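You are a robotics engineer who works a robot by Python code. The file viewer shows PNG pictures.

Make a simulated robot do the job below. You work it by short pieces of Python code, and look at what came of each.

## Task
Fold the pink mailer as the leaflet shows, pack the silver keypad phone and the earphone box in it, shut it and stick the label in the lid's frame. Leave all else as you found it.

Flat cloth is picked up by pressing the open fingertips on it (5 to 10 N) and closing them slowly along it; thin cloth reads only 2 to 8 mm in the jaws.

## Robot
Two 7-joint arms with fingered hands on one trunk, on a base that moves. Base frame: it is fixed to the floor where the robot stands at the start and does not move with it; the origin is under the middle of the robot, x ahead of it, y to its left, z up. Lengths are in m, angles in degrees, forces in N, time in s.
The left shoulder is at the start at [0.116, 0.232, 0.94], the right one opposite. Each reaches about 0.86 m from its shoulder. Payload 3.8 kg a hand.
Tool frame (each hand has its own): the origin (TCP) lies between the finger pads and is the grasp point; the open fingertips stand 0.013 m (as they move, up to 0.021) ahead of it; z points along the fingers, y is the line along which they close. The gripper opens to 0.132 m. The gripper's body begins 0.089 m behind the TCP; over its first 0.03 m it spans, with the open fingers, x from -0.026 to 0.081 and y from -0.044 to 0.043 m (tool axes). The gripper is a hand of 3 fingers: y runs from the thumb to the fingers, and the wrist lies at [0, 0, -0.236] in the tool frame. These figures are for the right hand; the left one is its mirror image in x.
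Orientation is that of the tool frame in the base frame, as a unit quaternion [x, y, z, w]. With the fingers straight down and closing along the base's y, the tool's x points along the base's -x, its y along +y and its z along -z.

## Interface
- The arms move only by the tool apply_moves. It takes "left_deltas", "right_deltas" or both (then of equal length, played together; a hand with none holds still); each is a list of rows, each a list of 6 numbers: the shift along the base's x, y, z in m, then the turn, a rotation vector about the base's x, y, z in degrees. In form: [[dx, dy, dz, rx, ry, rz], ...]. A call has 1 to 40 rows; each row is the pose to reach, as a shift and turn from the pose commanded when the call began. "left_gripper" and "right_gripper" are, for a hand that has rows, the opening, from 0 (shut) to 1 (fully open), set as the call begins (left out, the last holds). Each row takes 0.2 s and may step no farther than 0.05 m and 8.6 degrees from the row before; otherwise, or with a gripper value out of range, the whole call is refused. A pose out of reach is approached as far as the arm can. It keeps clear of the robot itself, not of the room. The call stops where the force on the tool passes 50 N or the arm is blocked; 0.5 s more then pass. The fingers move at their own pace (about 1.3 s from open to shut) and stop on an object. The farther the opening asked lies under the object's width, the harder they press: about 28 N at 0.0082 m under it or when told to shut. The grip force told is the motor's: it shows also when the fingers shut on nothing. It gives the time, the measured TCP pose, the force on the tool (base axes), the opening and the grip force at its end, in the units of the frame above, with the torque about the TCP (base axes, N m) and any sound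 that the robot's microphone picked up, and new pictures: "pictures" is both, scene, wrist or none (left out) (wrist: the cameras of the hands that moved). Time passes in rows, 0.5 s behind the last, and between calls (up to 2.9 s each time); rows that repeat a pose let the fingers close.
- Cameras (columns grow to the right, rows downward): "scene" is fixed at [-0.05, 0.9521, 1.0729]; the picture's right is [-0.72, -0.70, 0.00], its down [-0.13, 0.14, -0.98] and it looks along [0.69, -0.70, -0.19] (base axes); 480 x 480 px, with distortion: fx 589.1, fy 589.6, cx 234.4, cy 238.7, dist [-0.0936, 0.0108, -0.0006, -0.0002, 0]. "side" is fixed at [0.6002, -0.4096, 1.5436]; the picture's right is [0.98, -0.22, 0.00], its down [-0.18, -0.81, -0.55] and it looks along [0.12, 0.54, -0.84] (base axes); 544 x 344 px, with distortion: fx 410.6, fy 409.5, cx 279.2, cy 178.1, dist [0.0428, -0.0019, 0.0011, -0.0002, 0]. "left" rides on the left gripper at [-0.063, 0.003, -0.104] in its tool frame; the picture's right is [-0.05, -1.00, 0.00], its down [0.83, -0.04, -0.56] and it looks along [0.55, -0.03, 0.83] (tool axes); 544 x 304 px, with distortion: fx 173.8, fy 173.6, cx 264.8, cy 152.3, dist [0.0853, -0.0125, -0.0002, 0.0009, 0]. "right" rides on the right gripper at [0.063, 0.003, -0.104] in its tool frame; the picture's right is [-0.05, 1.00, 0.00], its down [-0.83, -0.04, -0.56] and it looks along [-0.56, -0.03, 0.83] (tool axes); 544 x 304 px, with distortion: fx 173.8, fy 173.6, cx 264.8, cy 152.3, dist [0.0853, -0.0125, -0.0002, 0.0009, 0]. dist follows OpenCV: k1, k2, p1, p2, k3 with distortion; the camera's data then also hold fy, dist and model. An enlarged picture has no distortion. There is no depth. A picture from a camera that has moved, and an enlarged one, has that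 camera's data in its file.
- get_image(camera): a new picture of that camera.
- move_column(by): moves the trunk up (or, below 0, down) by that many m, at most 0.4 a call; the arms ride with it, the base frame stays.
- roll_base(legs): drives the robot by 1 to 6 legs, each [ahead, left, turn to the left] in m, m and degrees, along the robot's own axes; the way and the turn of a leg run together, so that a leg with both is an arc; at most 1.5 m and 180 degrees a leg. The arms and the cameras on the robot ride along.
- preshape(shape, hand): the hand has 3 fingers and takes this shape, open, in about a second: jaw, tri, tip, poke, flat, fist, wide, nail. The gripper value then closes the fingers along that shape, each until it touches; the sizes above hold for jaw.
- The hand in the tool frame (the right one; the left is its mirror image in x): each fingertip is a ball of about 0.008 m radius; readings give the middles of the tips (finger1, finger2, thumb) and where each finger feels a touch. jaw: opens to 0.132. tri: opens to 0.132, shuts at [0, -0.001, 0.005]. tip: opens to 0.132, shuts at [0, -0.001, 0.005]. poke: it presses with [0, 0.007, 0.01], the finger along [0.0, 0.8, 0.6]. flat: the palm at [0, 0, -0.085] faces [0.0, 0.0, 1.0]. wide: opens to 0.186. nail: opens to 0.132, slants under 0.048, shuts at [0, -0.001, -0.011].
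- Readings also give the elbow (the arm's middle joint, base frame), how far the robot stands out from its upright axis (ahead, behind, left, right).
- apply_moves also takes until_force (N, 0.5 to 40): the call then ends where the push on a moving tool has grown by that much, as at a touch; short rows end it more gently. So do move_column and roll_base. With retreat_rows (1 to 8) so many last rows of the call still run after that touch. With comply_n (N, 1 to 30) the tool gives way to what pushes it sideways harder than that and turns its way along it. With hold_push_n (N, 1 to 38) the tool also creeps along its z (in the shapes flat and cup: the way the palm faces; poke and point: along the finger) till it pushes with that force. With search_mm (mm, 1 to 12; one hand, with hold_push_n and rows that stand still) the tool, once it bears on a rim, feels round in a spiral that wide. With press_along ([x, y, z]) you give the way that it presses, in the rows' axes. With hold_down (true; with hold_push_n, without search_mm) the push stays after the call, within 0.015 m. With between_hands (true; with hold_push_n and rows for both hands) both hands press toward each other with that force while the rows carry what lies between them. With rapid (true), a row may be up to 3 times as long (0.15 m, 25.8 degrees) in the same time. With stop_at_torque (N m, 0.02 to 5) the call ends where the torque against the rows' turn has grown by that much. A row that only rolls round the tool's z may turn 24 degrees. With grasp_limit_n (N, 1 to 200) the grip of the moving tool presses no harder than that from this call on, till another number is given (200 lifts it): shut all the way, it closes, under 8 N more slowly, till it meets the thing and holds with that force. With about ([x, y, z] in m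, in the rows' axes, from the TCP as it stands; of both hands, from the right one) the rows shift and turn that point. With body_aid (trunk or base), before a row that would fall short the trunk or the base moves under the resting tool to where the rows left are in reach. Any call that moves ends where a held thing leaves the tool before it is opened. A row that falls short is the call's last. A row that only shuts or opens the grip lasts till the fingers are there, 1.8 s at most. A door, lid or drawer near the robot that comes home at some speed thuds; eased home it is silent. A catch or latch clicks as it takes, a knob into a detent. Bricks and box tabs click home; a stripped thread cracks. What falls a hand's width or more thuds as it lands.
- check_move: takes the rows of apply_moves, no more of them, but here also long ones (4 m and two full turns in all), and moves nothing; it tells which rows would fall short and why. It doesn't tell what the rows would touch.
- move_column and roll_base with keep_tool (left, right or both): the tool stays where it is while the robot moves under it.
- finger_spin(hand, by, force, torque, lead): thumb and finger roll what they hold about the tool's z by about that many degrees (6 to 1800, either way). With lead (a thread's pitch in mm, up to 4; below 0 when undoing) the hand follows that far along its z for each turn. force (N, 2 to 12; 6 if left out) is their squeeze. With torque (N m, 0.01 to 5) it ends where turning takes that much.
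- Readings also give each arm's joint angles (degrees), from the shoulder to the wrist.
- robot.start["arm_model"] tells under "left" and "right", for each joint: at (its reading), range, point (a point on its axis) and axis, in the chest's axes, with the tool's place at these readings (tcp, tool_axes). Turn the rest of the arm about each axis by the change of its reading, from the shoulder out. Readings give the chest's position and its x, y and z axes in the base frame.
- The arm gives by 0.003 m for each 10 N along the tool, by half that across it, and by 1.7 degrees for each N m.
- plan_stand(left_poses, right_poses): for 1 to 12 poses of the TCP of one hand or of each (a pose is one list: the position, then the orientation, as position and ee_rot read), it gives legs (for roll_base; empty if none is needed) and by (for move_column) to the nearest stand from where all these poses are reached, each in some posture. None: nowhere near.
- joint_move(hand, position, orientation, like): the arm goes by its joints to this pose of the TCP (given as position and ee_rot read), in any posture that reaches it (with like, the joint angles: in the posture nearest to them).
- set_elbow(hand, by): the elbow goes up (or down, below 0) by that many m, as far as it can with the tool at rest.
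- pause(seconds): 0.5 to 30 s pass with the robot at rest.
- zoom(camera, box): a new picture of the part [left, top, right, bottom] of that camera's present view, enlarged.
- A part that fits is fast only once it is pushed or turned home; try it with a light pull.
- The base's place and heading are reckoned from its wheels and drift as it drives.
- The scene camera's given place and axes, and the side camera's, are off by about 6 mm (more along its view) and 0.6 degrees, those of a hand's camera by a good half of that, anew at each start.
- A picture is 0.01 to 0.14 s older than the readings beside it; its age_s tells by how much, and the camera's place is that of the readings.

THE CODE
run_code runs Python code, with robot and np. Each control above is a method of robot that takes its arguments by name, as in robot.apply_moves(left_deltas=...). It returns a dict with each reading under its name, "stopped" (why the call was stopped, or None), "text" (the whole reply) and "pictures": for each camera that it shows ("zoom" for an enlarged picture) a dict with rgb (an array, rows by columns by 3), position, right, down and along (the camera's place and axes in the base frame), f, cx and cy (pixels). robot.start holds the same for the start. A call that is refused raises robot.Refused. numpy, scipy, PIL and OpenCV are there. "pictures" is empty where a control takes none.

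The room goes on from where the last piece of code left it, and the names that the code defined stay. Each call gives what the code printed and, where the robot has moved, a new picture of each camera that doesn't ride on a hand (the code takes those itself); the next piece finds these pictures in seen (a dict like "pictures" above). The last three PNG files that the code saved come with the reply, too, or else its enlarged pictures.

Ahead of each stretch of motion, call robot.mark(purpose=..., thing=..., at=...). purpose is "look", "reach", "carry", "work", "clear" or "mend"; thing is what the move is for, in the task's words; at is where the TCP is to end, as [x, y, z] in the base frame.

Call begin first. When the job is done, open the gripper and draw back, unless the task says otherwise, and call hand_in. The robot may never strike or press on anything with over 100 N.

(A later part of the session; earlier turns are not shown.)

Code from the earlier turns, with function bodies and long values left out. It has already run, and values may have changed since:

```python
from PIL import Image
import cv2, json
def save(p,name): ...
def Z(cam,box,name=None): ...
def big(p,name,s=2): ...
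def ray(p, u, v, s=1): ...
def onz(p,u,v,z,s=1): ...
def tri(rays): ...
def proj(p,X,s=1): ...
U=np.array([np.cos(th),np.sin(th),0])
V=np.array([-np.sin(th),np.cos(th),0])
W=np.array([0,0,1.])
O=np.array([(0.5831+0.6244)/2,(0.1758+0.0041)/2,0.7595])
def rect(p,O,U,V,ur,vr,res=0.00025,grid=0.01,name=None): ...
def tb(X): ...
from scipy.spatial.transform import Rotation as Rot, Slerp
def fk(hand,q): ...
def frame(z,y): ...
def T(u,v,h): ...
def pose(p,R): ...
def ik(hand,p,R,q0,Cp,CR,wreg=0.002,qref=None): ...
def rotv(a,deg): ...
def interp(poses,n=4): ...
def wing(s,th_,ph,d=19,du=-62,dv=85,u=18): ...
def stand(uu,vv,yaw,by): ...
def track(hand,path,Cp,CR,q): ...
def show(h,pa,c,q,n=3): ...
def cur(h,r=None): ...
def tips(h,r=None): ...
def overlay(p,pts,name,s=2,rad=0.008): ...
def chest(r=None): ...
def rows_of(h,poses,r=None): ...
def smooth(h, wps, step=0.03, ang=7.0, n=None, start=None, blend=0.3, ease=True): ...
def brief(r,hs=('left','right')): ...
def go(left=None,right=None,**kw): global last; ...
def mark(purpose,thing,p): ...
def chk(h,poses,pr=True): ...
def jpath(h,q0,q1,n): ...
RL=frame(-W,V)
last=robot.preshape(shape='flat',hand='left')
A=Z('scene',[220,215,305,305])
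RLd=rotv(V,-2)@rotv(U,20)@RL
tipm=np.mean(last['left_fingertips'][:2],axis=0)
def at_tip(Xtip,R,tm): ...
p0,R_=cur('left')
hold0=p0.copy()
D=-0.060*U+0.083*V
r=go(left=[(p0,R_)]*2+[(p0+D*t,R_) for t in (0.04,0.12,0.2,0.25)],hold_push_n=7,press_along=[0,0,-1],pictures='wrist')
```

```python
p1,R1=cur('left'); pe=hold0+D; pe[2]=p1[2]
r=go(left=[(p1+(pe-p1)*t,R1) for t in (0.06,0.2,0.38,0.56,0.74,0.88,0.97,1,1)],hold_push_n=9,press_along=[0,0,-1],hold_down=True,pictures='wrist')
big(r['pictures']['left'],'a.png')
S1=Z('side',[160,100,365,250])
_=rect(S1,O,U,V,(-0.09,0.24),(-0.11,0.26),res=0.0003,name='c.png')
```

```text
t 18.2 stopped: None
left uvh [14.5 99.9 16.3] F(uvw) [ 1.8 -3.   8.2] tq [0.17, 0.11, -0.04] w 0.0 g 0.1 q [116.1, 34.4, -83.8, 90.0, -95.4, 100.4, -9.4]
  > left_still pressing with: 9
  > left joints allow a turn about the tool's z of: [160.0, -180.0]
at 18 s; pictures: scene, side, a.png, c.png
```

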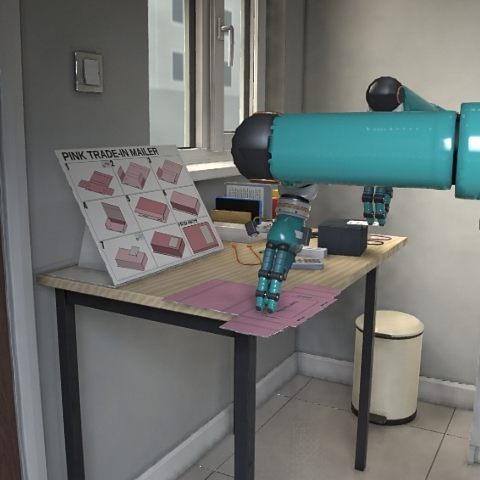

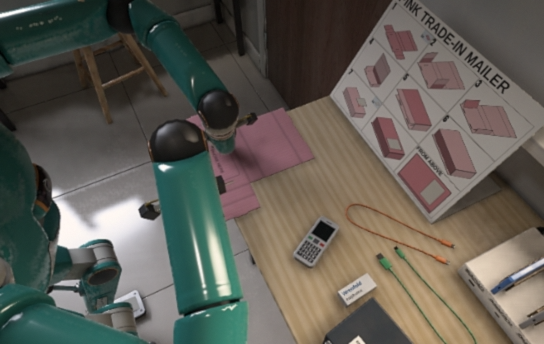

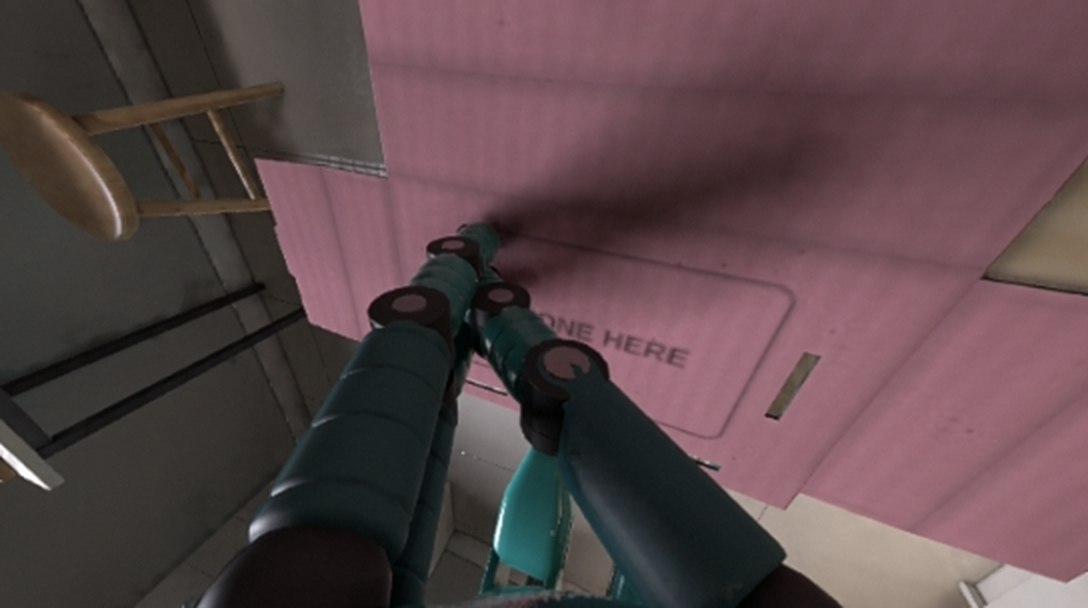

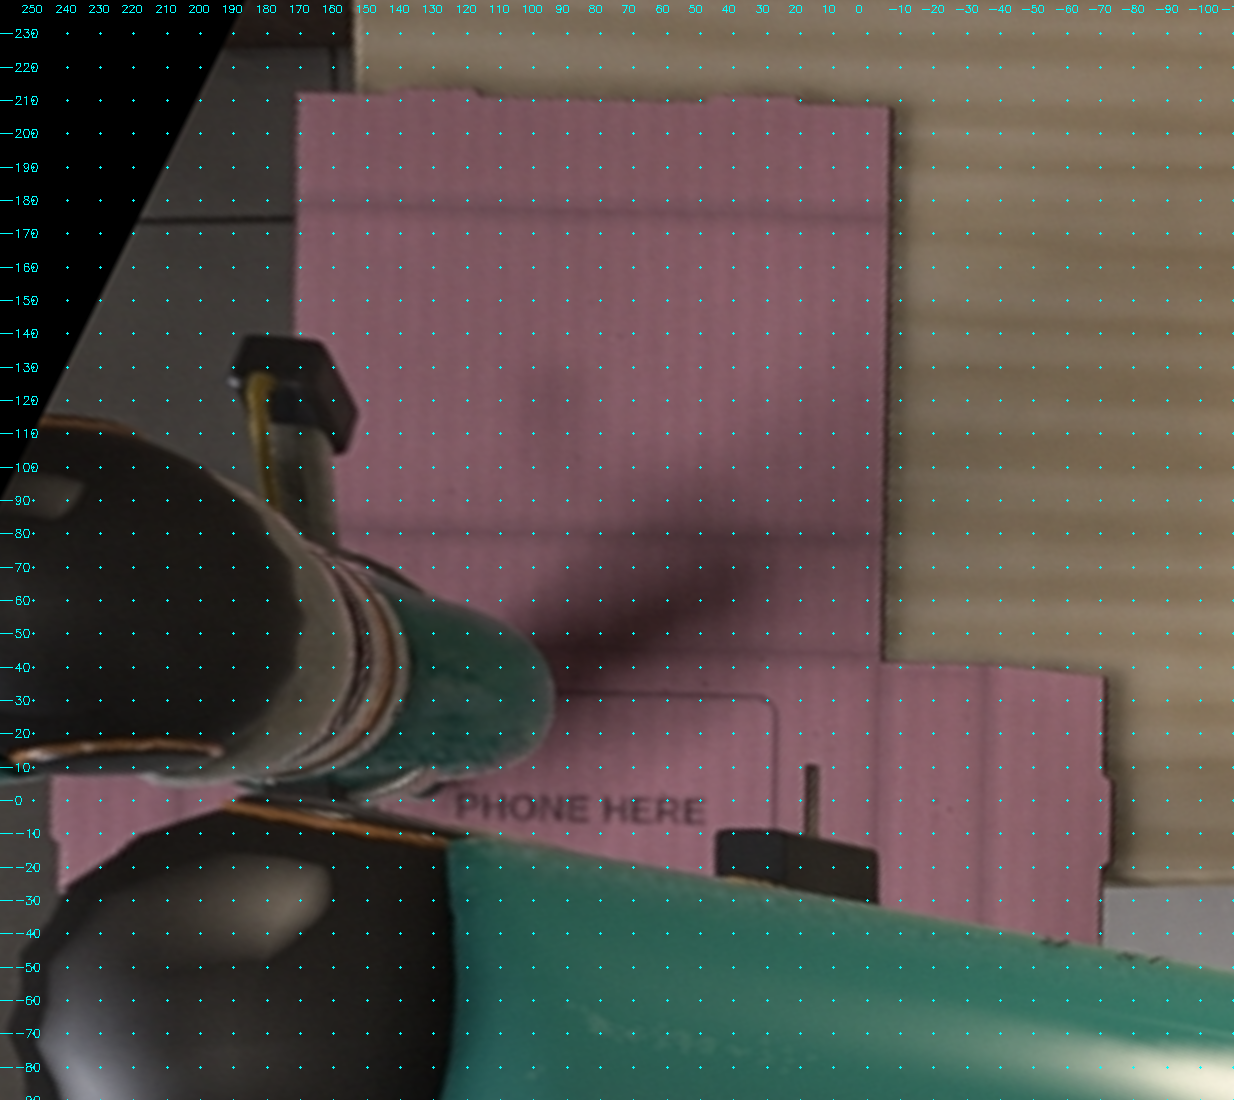

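```python
CAL=np.array([-2.5,-1.0,2.0])   # fixed-camera frame -> robot frame, mm in u,v,h
def setblank(u0,v0,yaw,h0=0):
    global BO,BU,BV
    BO=T(u0+CAL[0],v0+CAL[1],h0+CAL[2]); BU=rotv(W,yaw)@U; BV=rotv(W,yaw)@V
def Bk(u,v,h): return BO+(BU*u+BV*v+W*h)/1000
def toB(X): X=np.array(X)-BO; return np.array([X@BU,X@BV,X[2]])*1000
setblank(-60.6,85.5,-1.2)
def wing(s,th_,ph,d=20,u=16.5,pitch=0,off=0):
    a=np.radians(th_); b=np.radians(th_+ph)
    dvec=s*BV*np.cos(b)+W*np.sin(b); nout=s*BV*np.sin(b)-W*np.cos(b)
    P=Bk(u,s*(88+33*np.cos(a)),33*np.sin(a))+dvec*d/1000+nout*(0.8+off)/1000
    R=frame(BU,nout)
    if pitch:
        pr_=np.radians(pitch); R2=frame(BU*np.cos(pr_)-nout*np.sin(pr_),nout)
        # thumb ball stays put on the panel; the gap widens as the hand tilts
        g2=17.6/np.cos(pr_)/2
        thumb=P+R@np.array([0,-0.0088,0.004]); P=thumb-R2@np.array([0,-g2/1000,0.004]); R=R2
    return P,R
g=wing(-1,0,0); pre=(g[0]-0.05*BU,g[1]); c=chest()
q0=np.array(last['right_joint angles'])
q1,e,a=ik('right',*pre,np.array([4,20,-40,121,101,44,74.]),*c); print(np.round(q1),e,a)
ql=np.array(last['left_joint angles']); pl_=[c[1]@x+c[0] for x in fk('left',ql)[2]]
for t in np.linspace(0,1,11):
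    p,R,pts=fk('right',q0+(q1-q0)*t); w_=c[1]@pts[5]+c[0]; print(np.round(tb(c[1]@p+c[0])),np.round(tb(w_)),round(np.linalg.norm(w_-pl_[5]),3))
q=q1
for g_ in [wing(-1,0,0),wing(-1,45,0),wing(-1,90,0),wing(-1,90,50),wing(-1,90,90,pitch=12),wing(-1,90,122,pitch=25)]:
    q,e,a=ik('right',*g_,q,*c); print(np.round(q),round(e,1),round(a,1))
mark('reach','pink mailer, right wing',pre[0])
last=robot.joint_move(hand='right',position=pose(*pre)[:3],orientation=pose(*pre)[3:],like=[float(x) for x in q1]); brief(last)
big(robot.get_image(camera='right')['pictures']['right'],'a.png')
```

```text
[  4.  17. -45. 129.  91.  49.  77.] 0.00273114348214686 0.0009709051350293907
[ -94. -147.  139.] [ -94. -147.  376.] 0.237
[-115.  -71.   91.] [ -85. -135.  316.] 0.194
[-143.    0.   64.] [ -88. -124.  258.] 0.171
[-166.   62.   60.] [-100. -115.  202.] 0.174
[-178.  110.   72.] [-122. -106.  150.] 0.198
[-171.  137.   91.] [-151.  -98.  106.] 0.235
[-149.  141.  106.] [-186.  -90.   69.] 0.276
[-118.  120.  107.] [-224.  -81.   40.] 0.317
[-91.  77.  88.] [-262.  -71.   20.] 0.356
[-81.  15.  51.] [-300.  -61.    7.] 0.39
[-100.  -56.    1.] [-336.  -51.    1.] 0.42
[ 12.  17. -41. 126. 101.  49.  73.] 0.0 0.0
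[ 16.  15. -43. 131. 106.  54.  18.] 0.0 0.0
[ 21.  11. -48. 129. 105.  60. -31.] 0.0 0.0
[ 23.  10. -50. 126. 104.  62. -79.] 0.0 0.0
[  29.    9.  -51.  130.  119.   75. -129.] 0.0 0.0
[  36.    0.  -51.  123.  117.   94. -164.] 0.0 0.0
Traceback (most recent call last):
  File "code21", line 30, in <module>
    last=robot.joint_move(hand='right',position=pose(*pre)[:3],orientation=pose(*pre)[3:],like=[float(x) for x in q1]); brief(last)
Refused: it found no way there; nothing moved
at 18 s; pictures: scene, side
```

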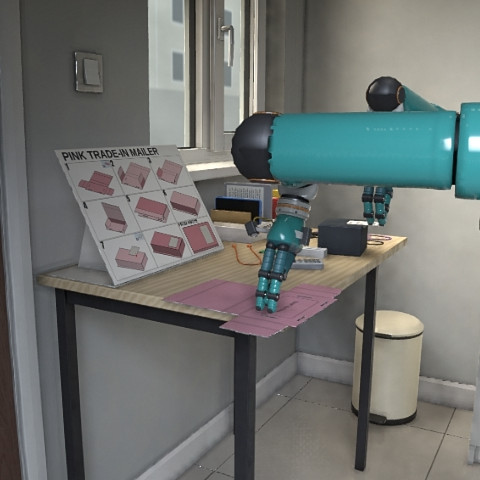

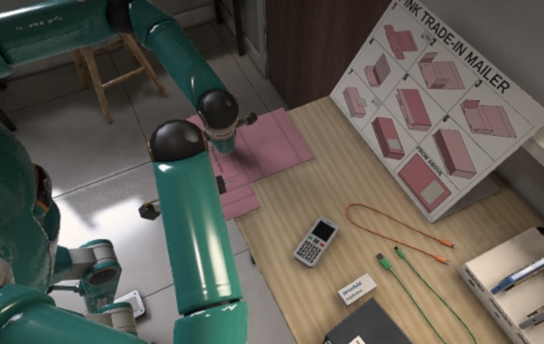

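```python
from scipy.optimize import minimize
def FK(h,q,c=None):
    c=c or chest(); p,R,pts=fk(h,q); return c[1]@p+c[0],c[1]@R,[c[1]@x+c[0] for x in pts]
def seg(h,qa,qb,n=8): return [FK(h,qa+(qb-qa)*t) for t in np.linspace(0,1,n+1)]
def midsearch(h,q0,q1,umax=-100,hmin=0,wj=0.6):
    def cost(x):
        qm=(q0+q1)/2+x*30
        P=np.array([tb(s[0]) for s in seg(h,q0,qm,5)+seg(h,qm,q1,5)[1:]])
        L=np.linalg.norm(np.diff(P,axis=0),axis=1).sum()
        return L+wj*(np.linalg.norm(qm-q0)+np.linalg.norm(q1-qm))*3+np.sum(np.maximum(P[1:-1,0]-umax,0)**2)*0.1+np.sum(np.maximum(hmin-P[1:-1,2],0)**2)*0.1+2*np.sum(x**2)
    s=minimize(cost,np.zeros(7),method='BFGS',options={'maxiter':40}); return (q0+q1)/2+s.x*30
qm=midsearch('right',q0,q1); print(np.round(qm))
for p,R,pts in seg('right',q0,qm,5)+seg('right',qm,q1,5)[1:]: print(np.round(tb(p)),np.round([R[:,2]@U,R[:,2]@V,R[2,2]],2),np.round(tb(pts[5])),np.round(tb(pts[3])))
```

```text
[ 22.  89. -33. 140.  92.   4.  41.]
[ -94. -147.  139.] [ 0. -0. -1.] [ -94. -147.  376.] [-173. -426.  306.]
[-105. -103.   81.] [-0.06  0.31 -0.95] [ -91. -176.  306.] [-202. -451.  266.]
[-113.  -72.   46.] [-0.04  0.57 -0.82] [-104. -206.  240.] [-239. -473.  240.]
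[-117.  -58.   28.] [ 0.07  0.75 -0.66] [-133. -235.  183.] [-281. -491.  226.]
[-117.  -63.   21.] [ 0.24  0.84 -0.49] [-174. -261.  137.] [-322. -505.  226.]
[-119.  -87.   23.] [ 0.44  0.83 -0.34] [-223. -283.  104.] [-358. -515.  236.]
[-109.  -64.   29.] [ 0.58  0.81 -0.12] [-246. -255.   57.] [-385. -499.  158.]
[-99. -55.  31.] [0.73 0.68 0.04] [-272. -215.   21.] [-421. -465.   89.]
[-93. -53.  27.] [0.87 0.47 0.12] [-299. -165.   -1.] [-461. -414.   35.]
[-93. -55.  16.] [0.97 0.23 0.1 ] [-321. -109.   -8.] [-501. -348.   -3.]
[-100.  -56.    1.] [ 1.   -0.02  0.  ] [-336.  -51.    1.] [-536. -272.  -20.]
at 18 s; pictures: none, as the robot has not moved
```

```python
def jm(h,p,R,like):
    global last
    last=robot.joint_move(hand=h,position=pose(p,R)[:3],orientation=pose(p,R)[3:],like=[float(x) for x in like]); brief(last); return last
qv=qm+0.3*(q1-qm)
for p,R,pts in seg('right',q0,qv,6): print(np.round(tb(p)),end=' ')
p,R,_=FK('right',qv)
mark('reach','pink mailer, right wing',pre[0])
jm('right',p,R,qv)
rollp=[wing(-1,0,0),wing(-1,45,0),wing(-1,90,0),wing(-1,90,50),wing(-1,90,90,pitch=12),wing(-1,90,122,pitch=25)]
chk('right',smooth('right',[pre])+rollp)
```

```text
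[ -94. -147.  139.] [-110.  -84.   82.] [-126.  -30.   50.] [-132.    5.   38.] [-126.   15.   37.] [-113.   -6.   36.] [-104.  -58.   31.] t 21.8 stopped: None
left uvh [ 14.1 100.4  16.1] F(uvw) [ 1.  -1.7  9.8] tq [0.27, 0.16, -0.02] w 0.0 g 0.1 q [116.0, 34.3, -83.9, 89.9, -95.4, 100.4, -9.4]
right uvh [-104.6  -59.2   32.2] F(uvw) [-0.1  0.2 -0.5] tq [-0.03, 0.01, 0.0] w 0.0219 g 0.1 q [15.6, 67.0, -35.7, 136.6, 90.8, 16.8, 52.5]
  > left_still pressing with: 9
every row is in reach
at 22 s; pictures: scene, side
```

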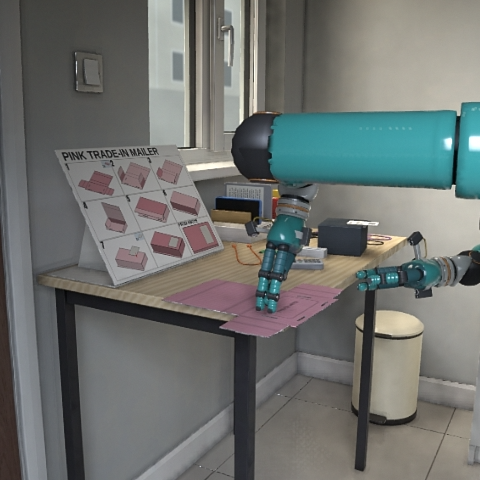

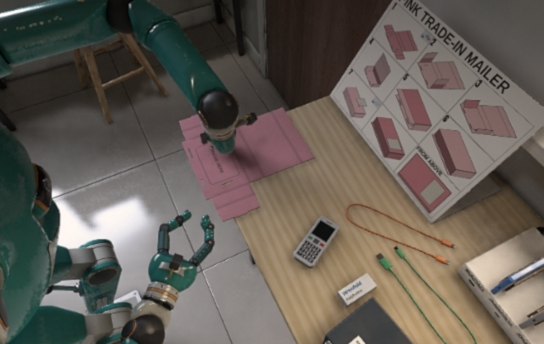

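```python
g=wing(-1,0,0); pre=(g[0]-0.026*BU,g[1])
r=go(right=smooth('right',[(g[0]-0.045*BU+0.003*W,g[1]),pre],step=0.02),pictures='wrist')
print(r['right_fingertips'])
def blank_pts():
    return [Bk(u,v,0) for u,v in [(0,-88),(12.5,-88),(12.5,-121),(15.5,-156),(101.5,-156),(104.5,-88),(106,88),(0,88),(15.5,156),(101.5,156),(44,-69),(73.5,-69)]]
C_=(CAL[0]*U+CAL[1]*V+CAL[2]*W)/1000
def ov2(p,name,s=2,hs=('right',),extra=None,shift=True):
    sh=-C_ if shift else 0
    im=overlay(p,[x+sh for h in hs for x in tips(h)],name,s)
    for X in (extra if extra is not None else blank_pts()):
        u,v=proj(p,X+sh,s)
        if abs(u)<5000 and abs(v)<5000: cv2.circle(im,(int(round(u)),int(round(v))),3,(0,255,0),-1)
    Image.fromarray(im).save(name)
ov2(Z('scene',[290,260,400,340]),'a.png')
ov2(Z('side',[175,165,285,260]),'b.png')
ov2(r['pictures']['right'],'c.png',shift=False)
```

```text
t 25.0 stopped: None
right uvh [-75.2 -56.   -0.2] F(uvw) [-0.7  1.3  0.5] tq [0.0, -0.01, 0.04] w 0.0219 g 0.0 q [8.3, 16.7, -42.7, 127.3, 96.2, 49.0, 74.8]
  > left_still pressing with: 9
  > right joints allow a turn about the tool's z of: [90.0, -250.0]
[[0.0113, 0.0179, 0.0055], [-0.0122, 0.0177, 0.0055], [0.0002, -0.0196, 0.0037]]
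at 25 s; pictures: scene, side, a.png, b.png, c.png
```

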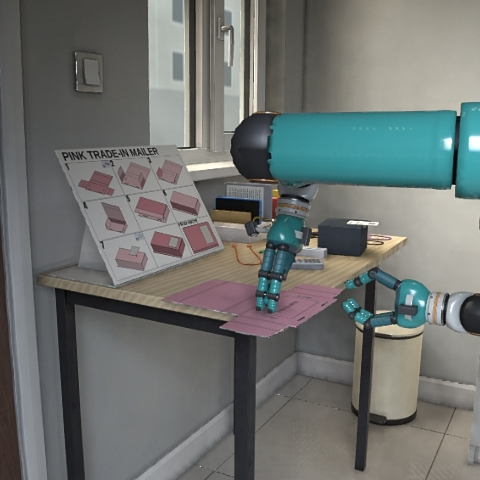

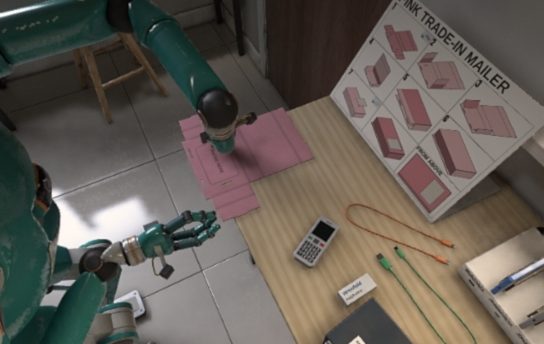

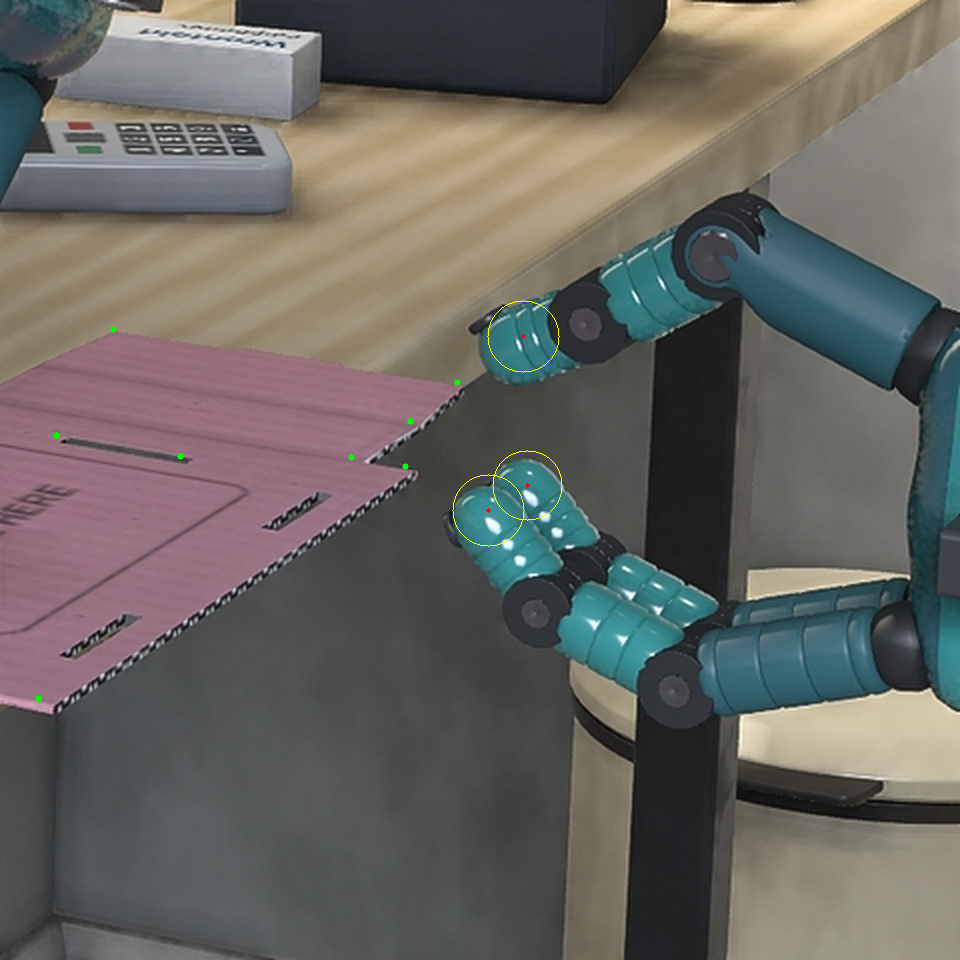

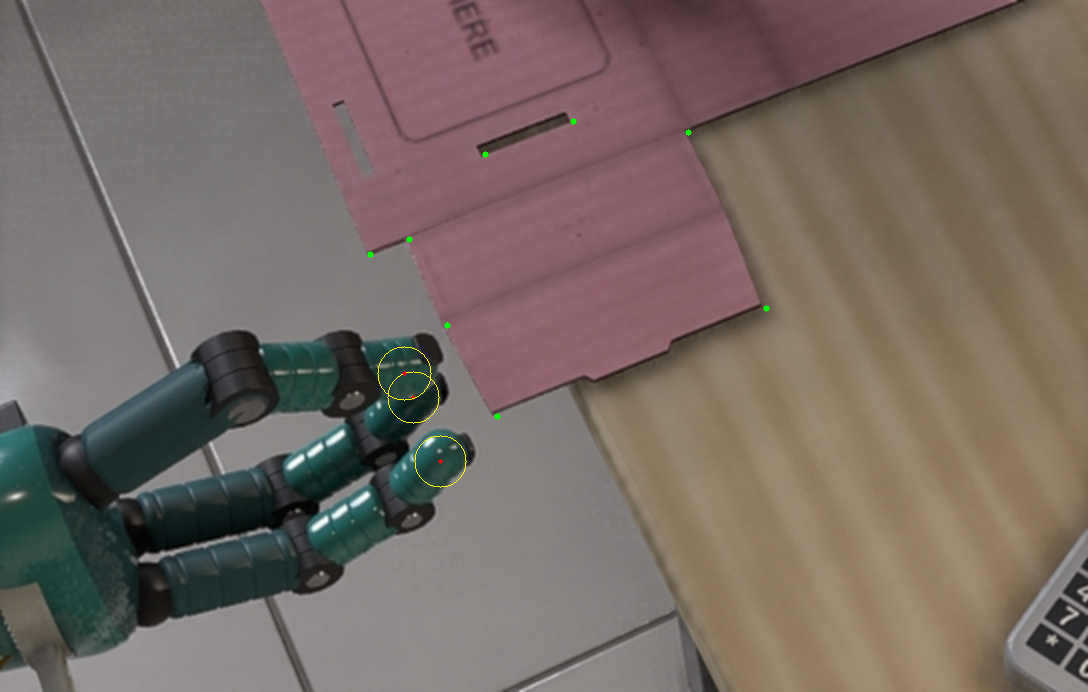

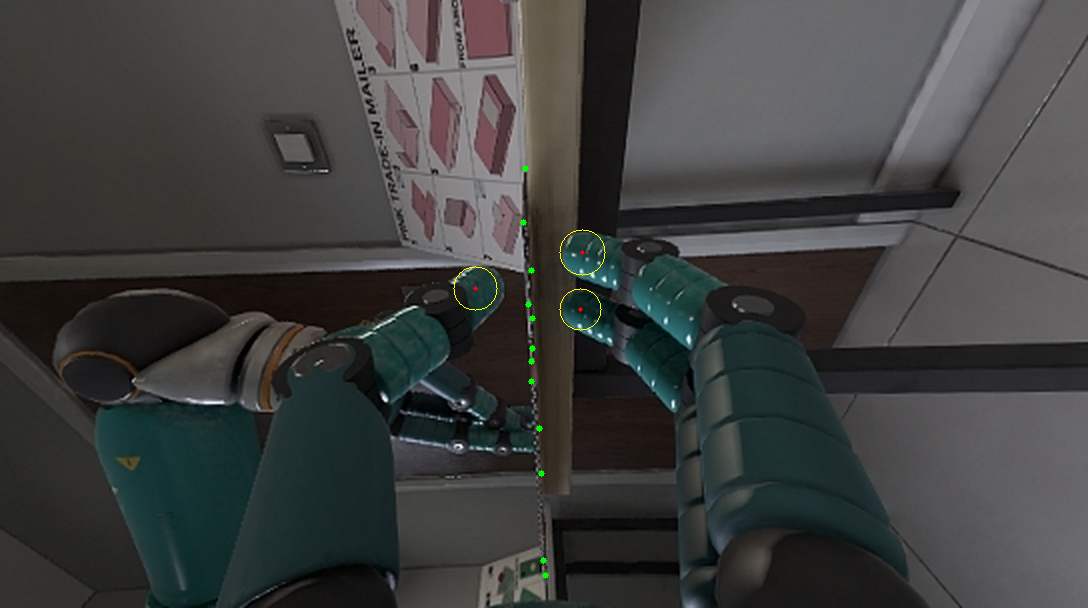

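```python
setblank(-62,86.5,-1.2)
g=wing(-1,0,0)
mark('reach','pink mailer, right wing',g[0])
r=go(right=smooth('right',[g],step=0.009))
r=go(right=[g]*2,right_gripper=0.0,grasp_limit_n=10,pictures='wrist'); print(r['right_fingertips'],toB(cur('right')[0]))
ov2(Z('scene',[290,260,400,340]),'a.png')
ov2(Z('side',[175,165,285,260]),'b.png')
```

```text
t 26.3 stopped: None
right uvh [-50.  -54.9   0.5] F(uvw) [ 1.1  0.7 -0.3] tq [-0.04, 0.0, 0.02] w 0.0219 g 0.0 q [11.7, 15.2, -40.2, 125.5, 100.0, 48.4, 72.4]
  > left_still pressing with: 9
  > right joints allow a turn about the tool's z of: [100.0, -270.0]
t 27.2 stopped: None
right uvh [-50.3 -56.9   1.1] F(uvw) [-0.  -1.3 -0.4] tq [0.0, 0.02, -0.01] w 0.005 g 0.1 q [11.5, 15.9, -40.0, 125.9, 100.1, 47.9, 73.5]
  > left_still pressing with: 9
  > right joints allow a turn about the tool's z of: [100.0, -270.0]
[[0.0123, 0.0087, 0.0052], [-0.0122, 0.0096, 0.0052], [0.0001, -0.0124, 0.0045]] [  17.1645 -142.1113   -0.9   ]
at 27 s; pictures: scene, side, a.png, b.png
```

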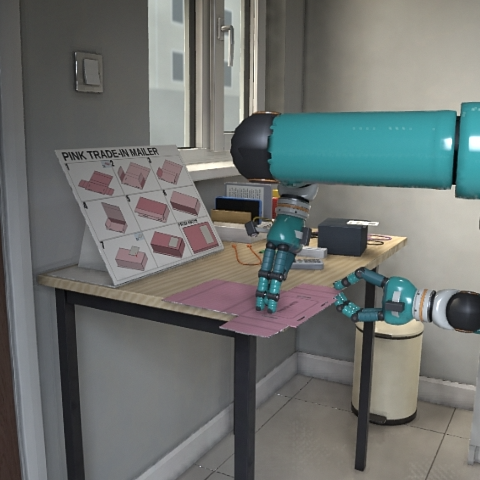

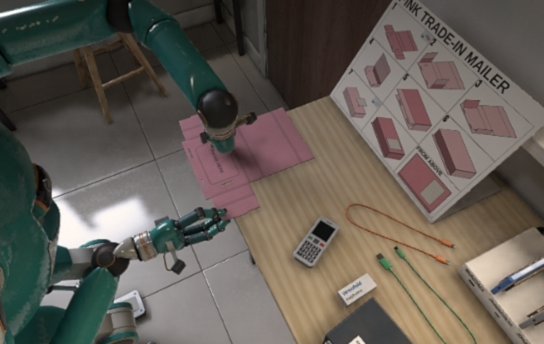

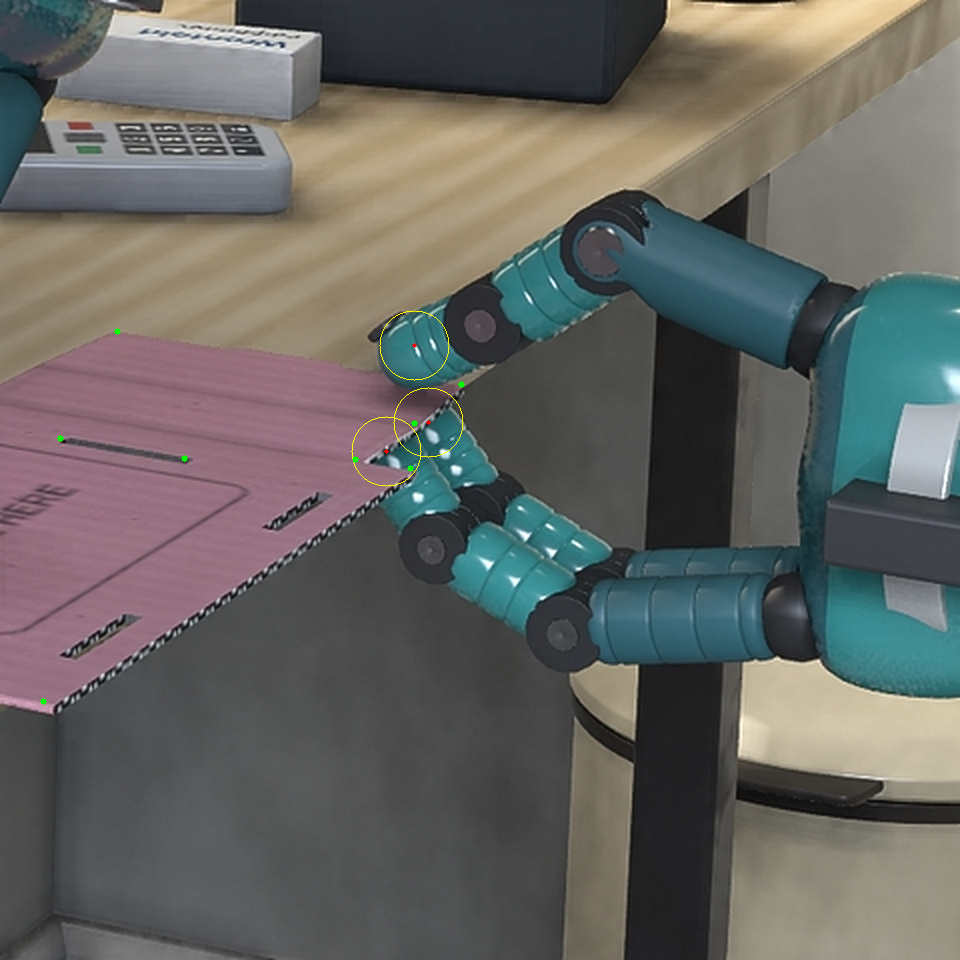

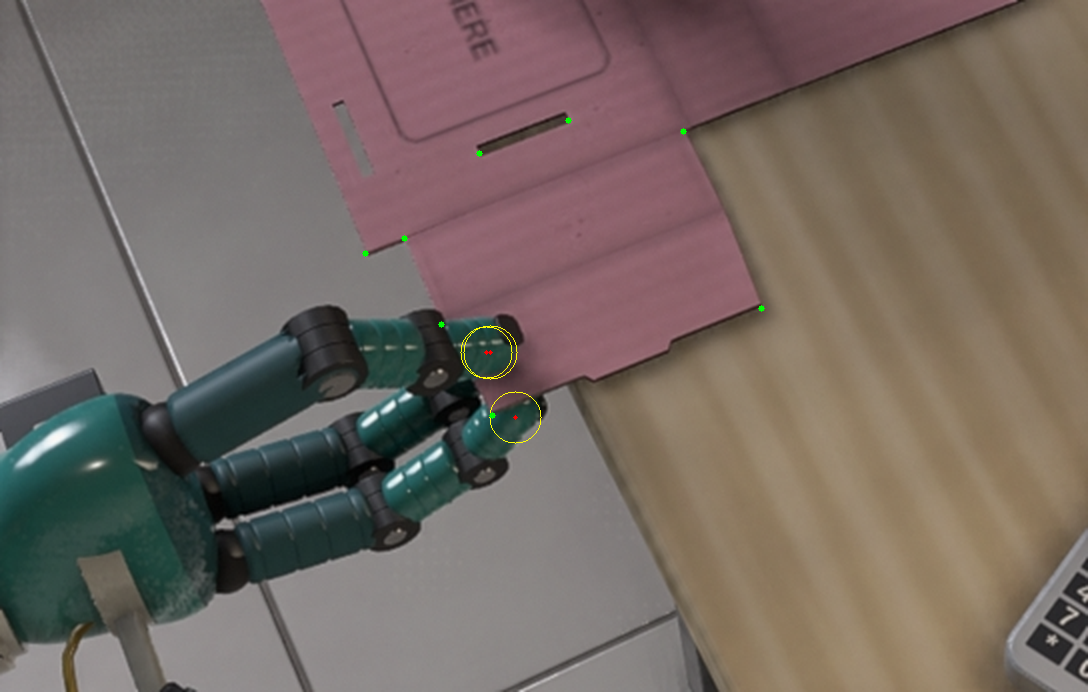

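```python
CMD={}
def rows_of(h,poses,r=None):
    p0,R0_=CMD.get(h) or cur(h,r); out=[]
    for p,R in poses:
        out.append([float(x) for x in np.r_[p-p0,np.degrees(Rot.from_matrix(R@R0_.T).as_rotvec())]])
    return out
def go(left=None,right=None,**kw):
    global last
    if left is not None and right is not None:
        n=max(len(left),len(right)); left=left+[left[-1]]*(n-len(left)); right=right+[right[-1]]*(n-len(right))
    if left is not None: kw['left_deltas']=rows_of('left',left)
    if right is not None: kw['right_deltas']=rows_of('right',right)
    r=robot.apply_moves(**kw); last=r
    for h,x in (('left',left),('right',right)):
        if x is None: continue
        if r['stopped'] or 'hold_push_n' in kw or 'comply_n' in kw or 'short' in r['text']: CMD.pop(h,None)
        else: CMD[h]=x[-1]
    brief(r); return r
def now(h): return CMD.get(h) or cur(h)
_jm=jm
def jm(h,p,R,like):
    r=_jm(h,p,R,like); CMD[h]=(p,R); return r
DW=21; UW=17
mark('work','pink mailer, right wing',wing(-1,92,0,DW,UW)[0])
r=go(right=[wing(-1,a,0,DW,UW) for a in (2,6,12,19,26,33,40,45)]); print(r['right_fingertips'],toB(cur('right')[0]))
ov2(Z('scene',[270,240,380,330]),'a.png')
```

```text
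t 29.3 stopped: None
left uvh [ 14.3 102.3  15.6] F(uvw) [ 1.  -1.   8.7] tq [0.26, 0.13, 0.03] w 0.0 g 0.1 q [116.0, 34.7, -83.7, 90.3, -95.3, 100.3, -9.4]
right uvh [-52.5 -39.5  39.6] F(uvw) [-0.1 -0.2 -0.9] tq [-0.04, 0.03, -0.01] w 0.0 g 10.1 q [16.9, 15.8, -45.1, 131.0, 105.4, 56.9, 18.3]
  > left_still pressing with: 9
  > right_touch: [[0.0112, -0.0002, 0.0046], [-0.0125, 0.0012, 0.0046], [-0.0004, -0.0019, 0.0035]]
  > right joints allow a turn about the tool's z of: [160.0, -210.0]
[[0.0121, 0.0057, 0.0045], [-0.0123, 0.0066, 0.0052], [0.0005, -0.0088, 0.0033]] [  14.5914 -124.6738   37.6   ]
at 29 s; pictures: scene, side, a.png
```

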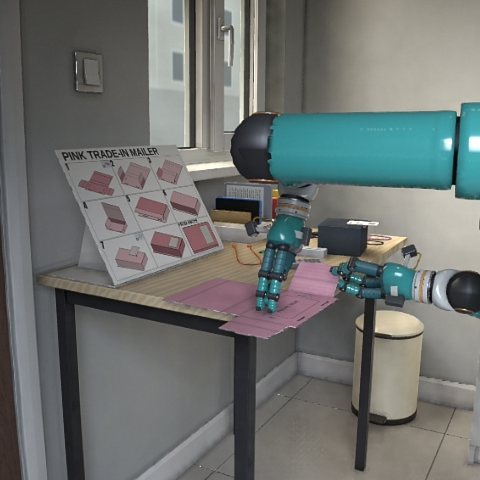

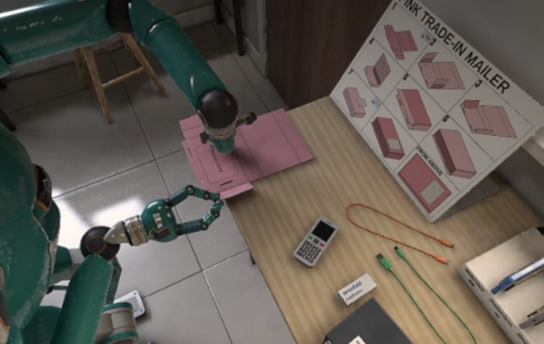

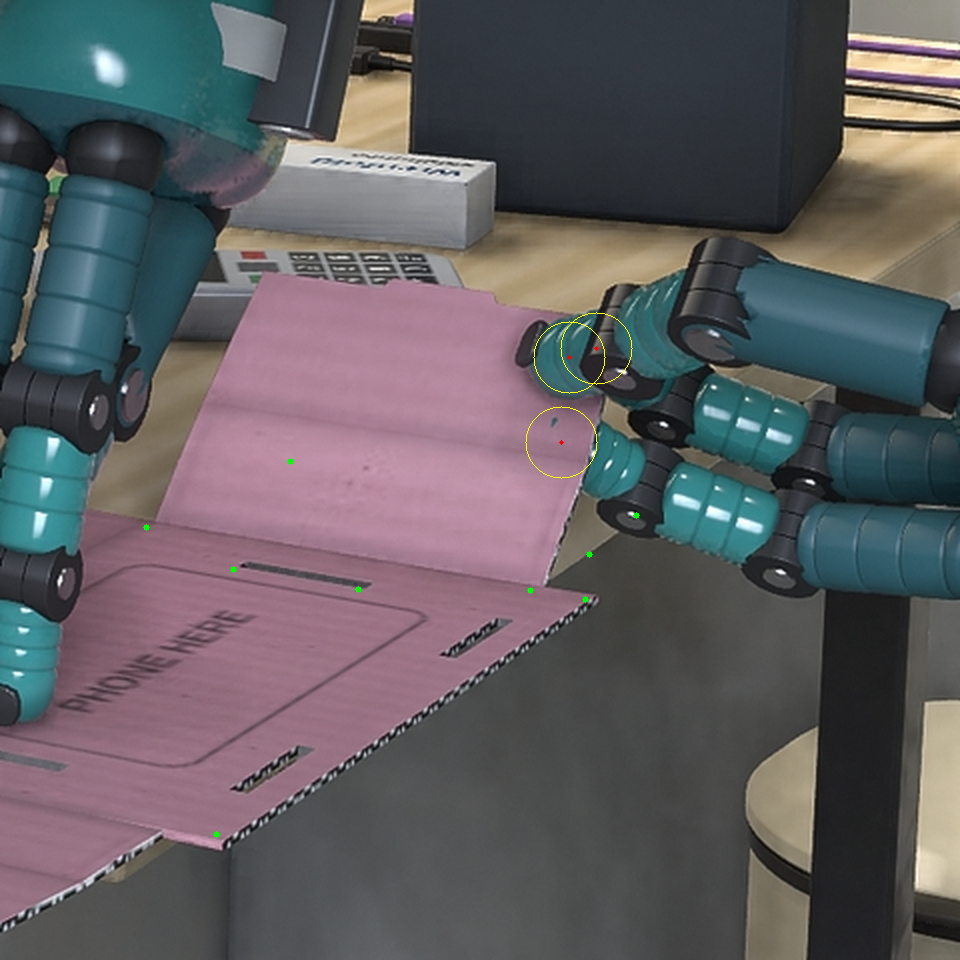

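```python
def wp(s,a,b,pitch=0,dz=-1.0,d=None,u=None,off=0):
    P,R=wing(s,a,b,d or DW,u or UW,pitch,off); return P+W*dz/1000,R
path=[wp(-1,a,0) for a in (50,60,72,84,92)]+[wp(-1,92,b) for b in (8,20,34,48,62,74,84,90)]
mark('work','pink mailer, right wing',path[-1][0])
r=go(right=path,pictures='wrist'); print(r['right_fingertips'],toB(cur('right')[0]),toB(path[-1][0]))
ov2(Z('scene',[260,240,360,330]),'a.png')
big(r['pictures']['right'],'b.png')
big(robot.get_image(camera='left')['pictures']['left'],'c.png')
```

```text
Traceback (most recent call last):
  File "code27", line 6, in <module>
    r=go(right=path,pictures='wrist'); print(r['right_fingertips'],toB(cur('right')[0]),toB(path[-1][0]))
  File "code26", line 14, in go
    r=robot.apply_moves(**kw); last=r
Refused: row 2 steps farther than a row can; nothing moved
at 29 s; pictures: scene, side
```

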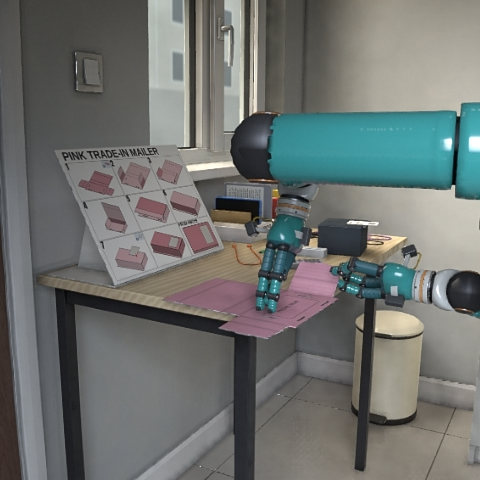

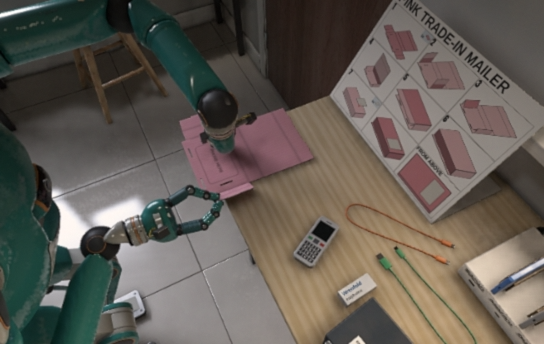

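```python
path=[wp(-1,a,0) for a in (49,56,64,72,80,87,92)]+[wp(-1,92,b) for b in (6,14,22,30,38,46,54,62,70,78,85,90)]
r=go(right=path,pictures='wrist'); print(r['right_fingertips'],toB(cur('right')[0]),toB(path[-1][0]))
ov2(Z('scene',[260,240,360,330]),'a.png')
big(r['pictures']['right'],'b.png')
big(robot.get_image(camera='left')['pictures']['left'],'c.png')
```

```text
t 33.6 stopped: None
left uvh [ 13.1 102.1  15.7] F(uvw) [ 0.9 -1.3 10.6] tq [0.26, 0.14, 0.0] w 0.0 g 0.0 q [115.9, 34.6, -83.8, 90.2, -95.4, 100.2, -9.4]
right uvh [-50.2  20.4  36.4] F(uvw) [-0.7  2.7  4.6] tq [0.11, 0.28, -0.02] w 0.0 g 9.5 q [33.5, 17.2, -59.6, 123.2, 106.3, 76.2, -113.9]
  > left_still pressing with: 9
  > right_touch: [[0.0124, 0.0018, 0.0063], [-0.0106, -0.0009, 0.0052], [-0.0012, -0.0018, 0.0021]]
  > right joints allow a turn about the tool's z of: [290.0, -70.0]
[[0.0119, 0.0082, 0.0056], [-0.0125, 0.0057, 0.0043], [0.0005, -0.0088, 0.0033]] [ 15.6792 -64.7503  34.4   ] [ 17.     -65.8332  32.0465]
at 34 s; pictures: scene, side, a.png, b.png, c.png
```

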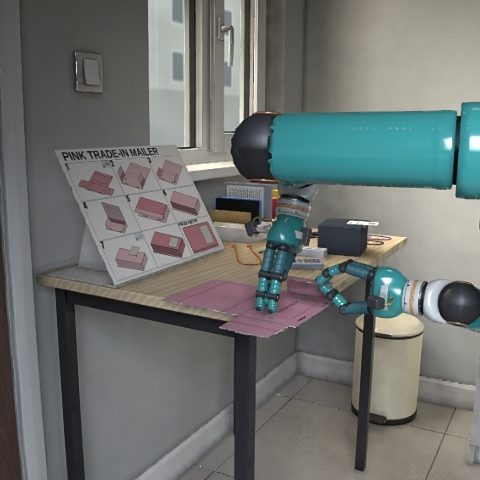

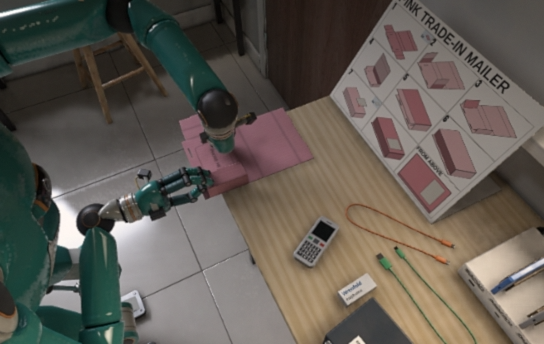

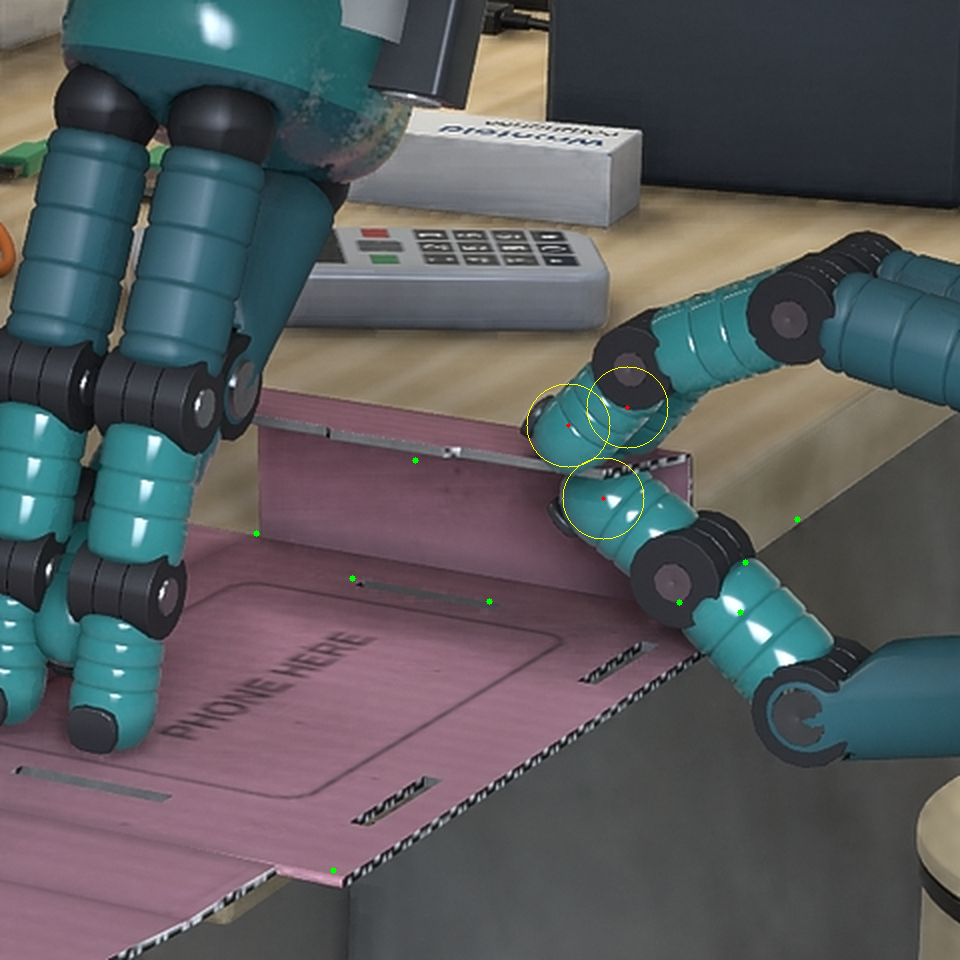

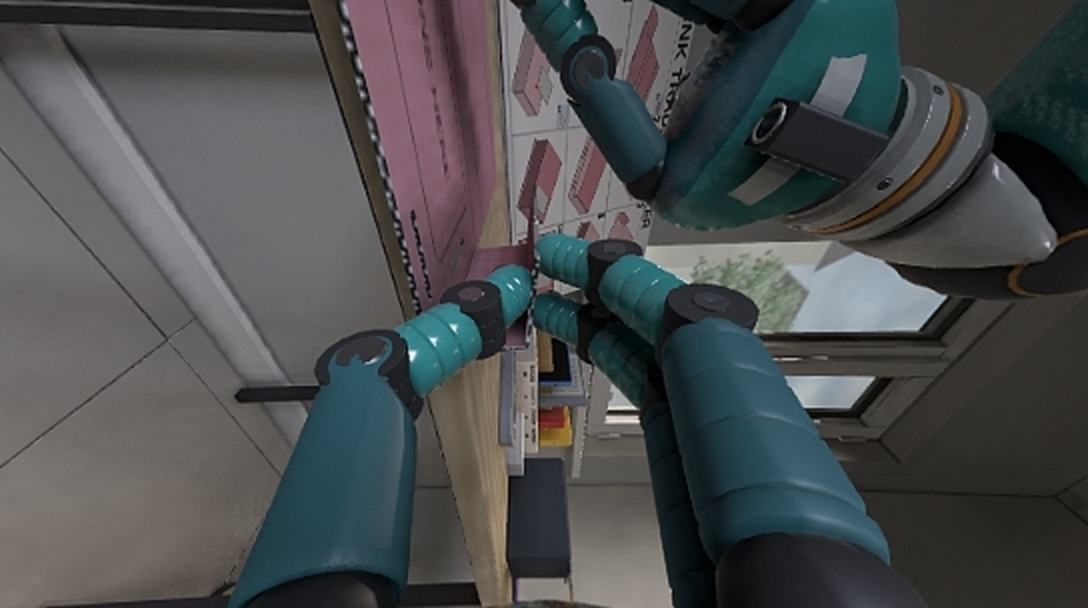

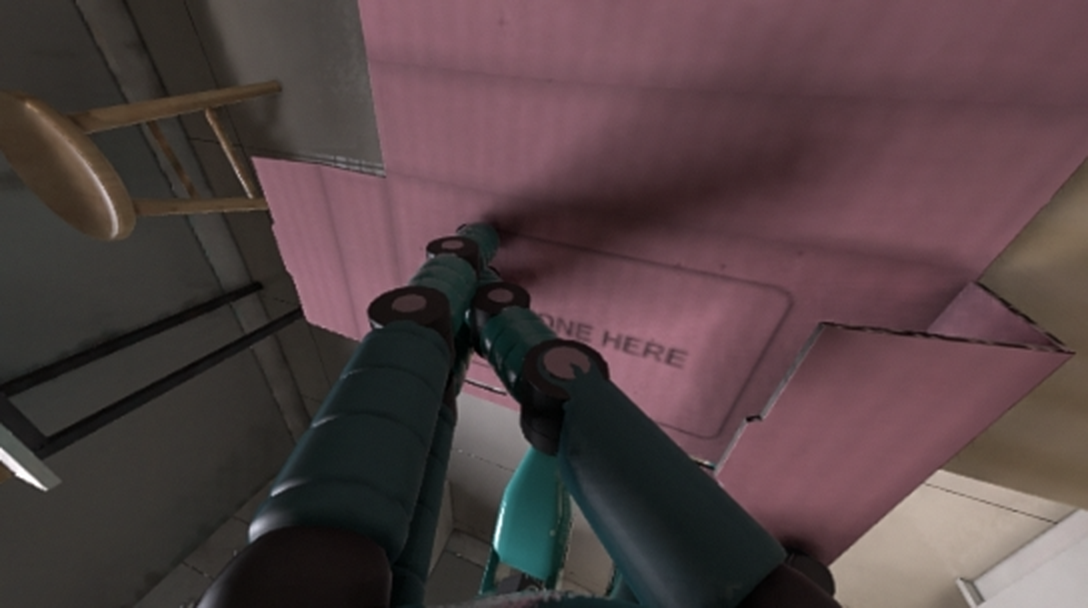

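```python
path=[wp(-1,92,b,pt,dz=0) for b,pt in ((90,6),(91,13),(94,19),(99,24),(105,27),(112,29),(118,30),(122,30))]
chk('right',path)
mark('work','pink mailer, right wing',path[-1][0])
r=go(right=path,grasp_limit_n=7,pictures='wrist'); print(r['right_fingertips'],toB(cur('right')[0]),toB(path[-1][0]))
ov2(Z('scene',[260,240,360,330]),'a.png')
big(r['pictures']['right'],'b.png')
big(robot.get_image(camera='left')['pictures']['left'],'c.png')
```

```text
every row is in reach
t 35.6 stopped: None
left uvh [ 13.6 102.1  16. ] F(uvw) [ 2.  -2.3  8.4] tq [0.2, 0.12, -0.01] w 0.0 g 0.1 q [115.9, 34.7, -83.7, 90.3, -95.4, 100.2, -9.4]
right uvh [-45.5  17.7  26. ] F(uvw) [-2.5  0.3 -1.2] tq [0.06, -0.09, 0.09] w 0.0 g 7.4 q [43.4, 1.1, -53.3, 120.9, 120.7, 105.6, -163.3]
  > left_still pressing with: 9
  > right_touch: [[0.0135, 0.0019, 0.0101], [-0.0112, -0.0006, 0.0075], [0.0001, -0.0056, 0.0]]
  > right joints allow a turn about the tool's z of: [90.0, -10.0]
[[0.0119, 0.0062, 0.0049], [-0.0123, 0.0071, 0.0049], [0.0, -0.0116, 0.0049]] [ 20.4237 -67.4131  24.    ] [ 22.6166 -67.8728  23.5582]
at 36 s; pictures: scene, side, a.png, b.png, c.png
```

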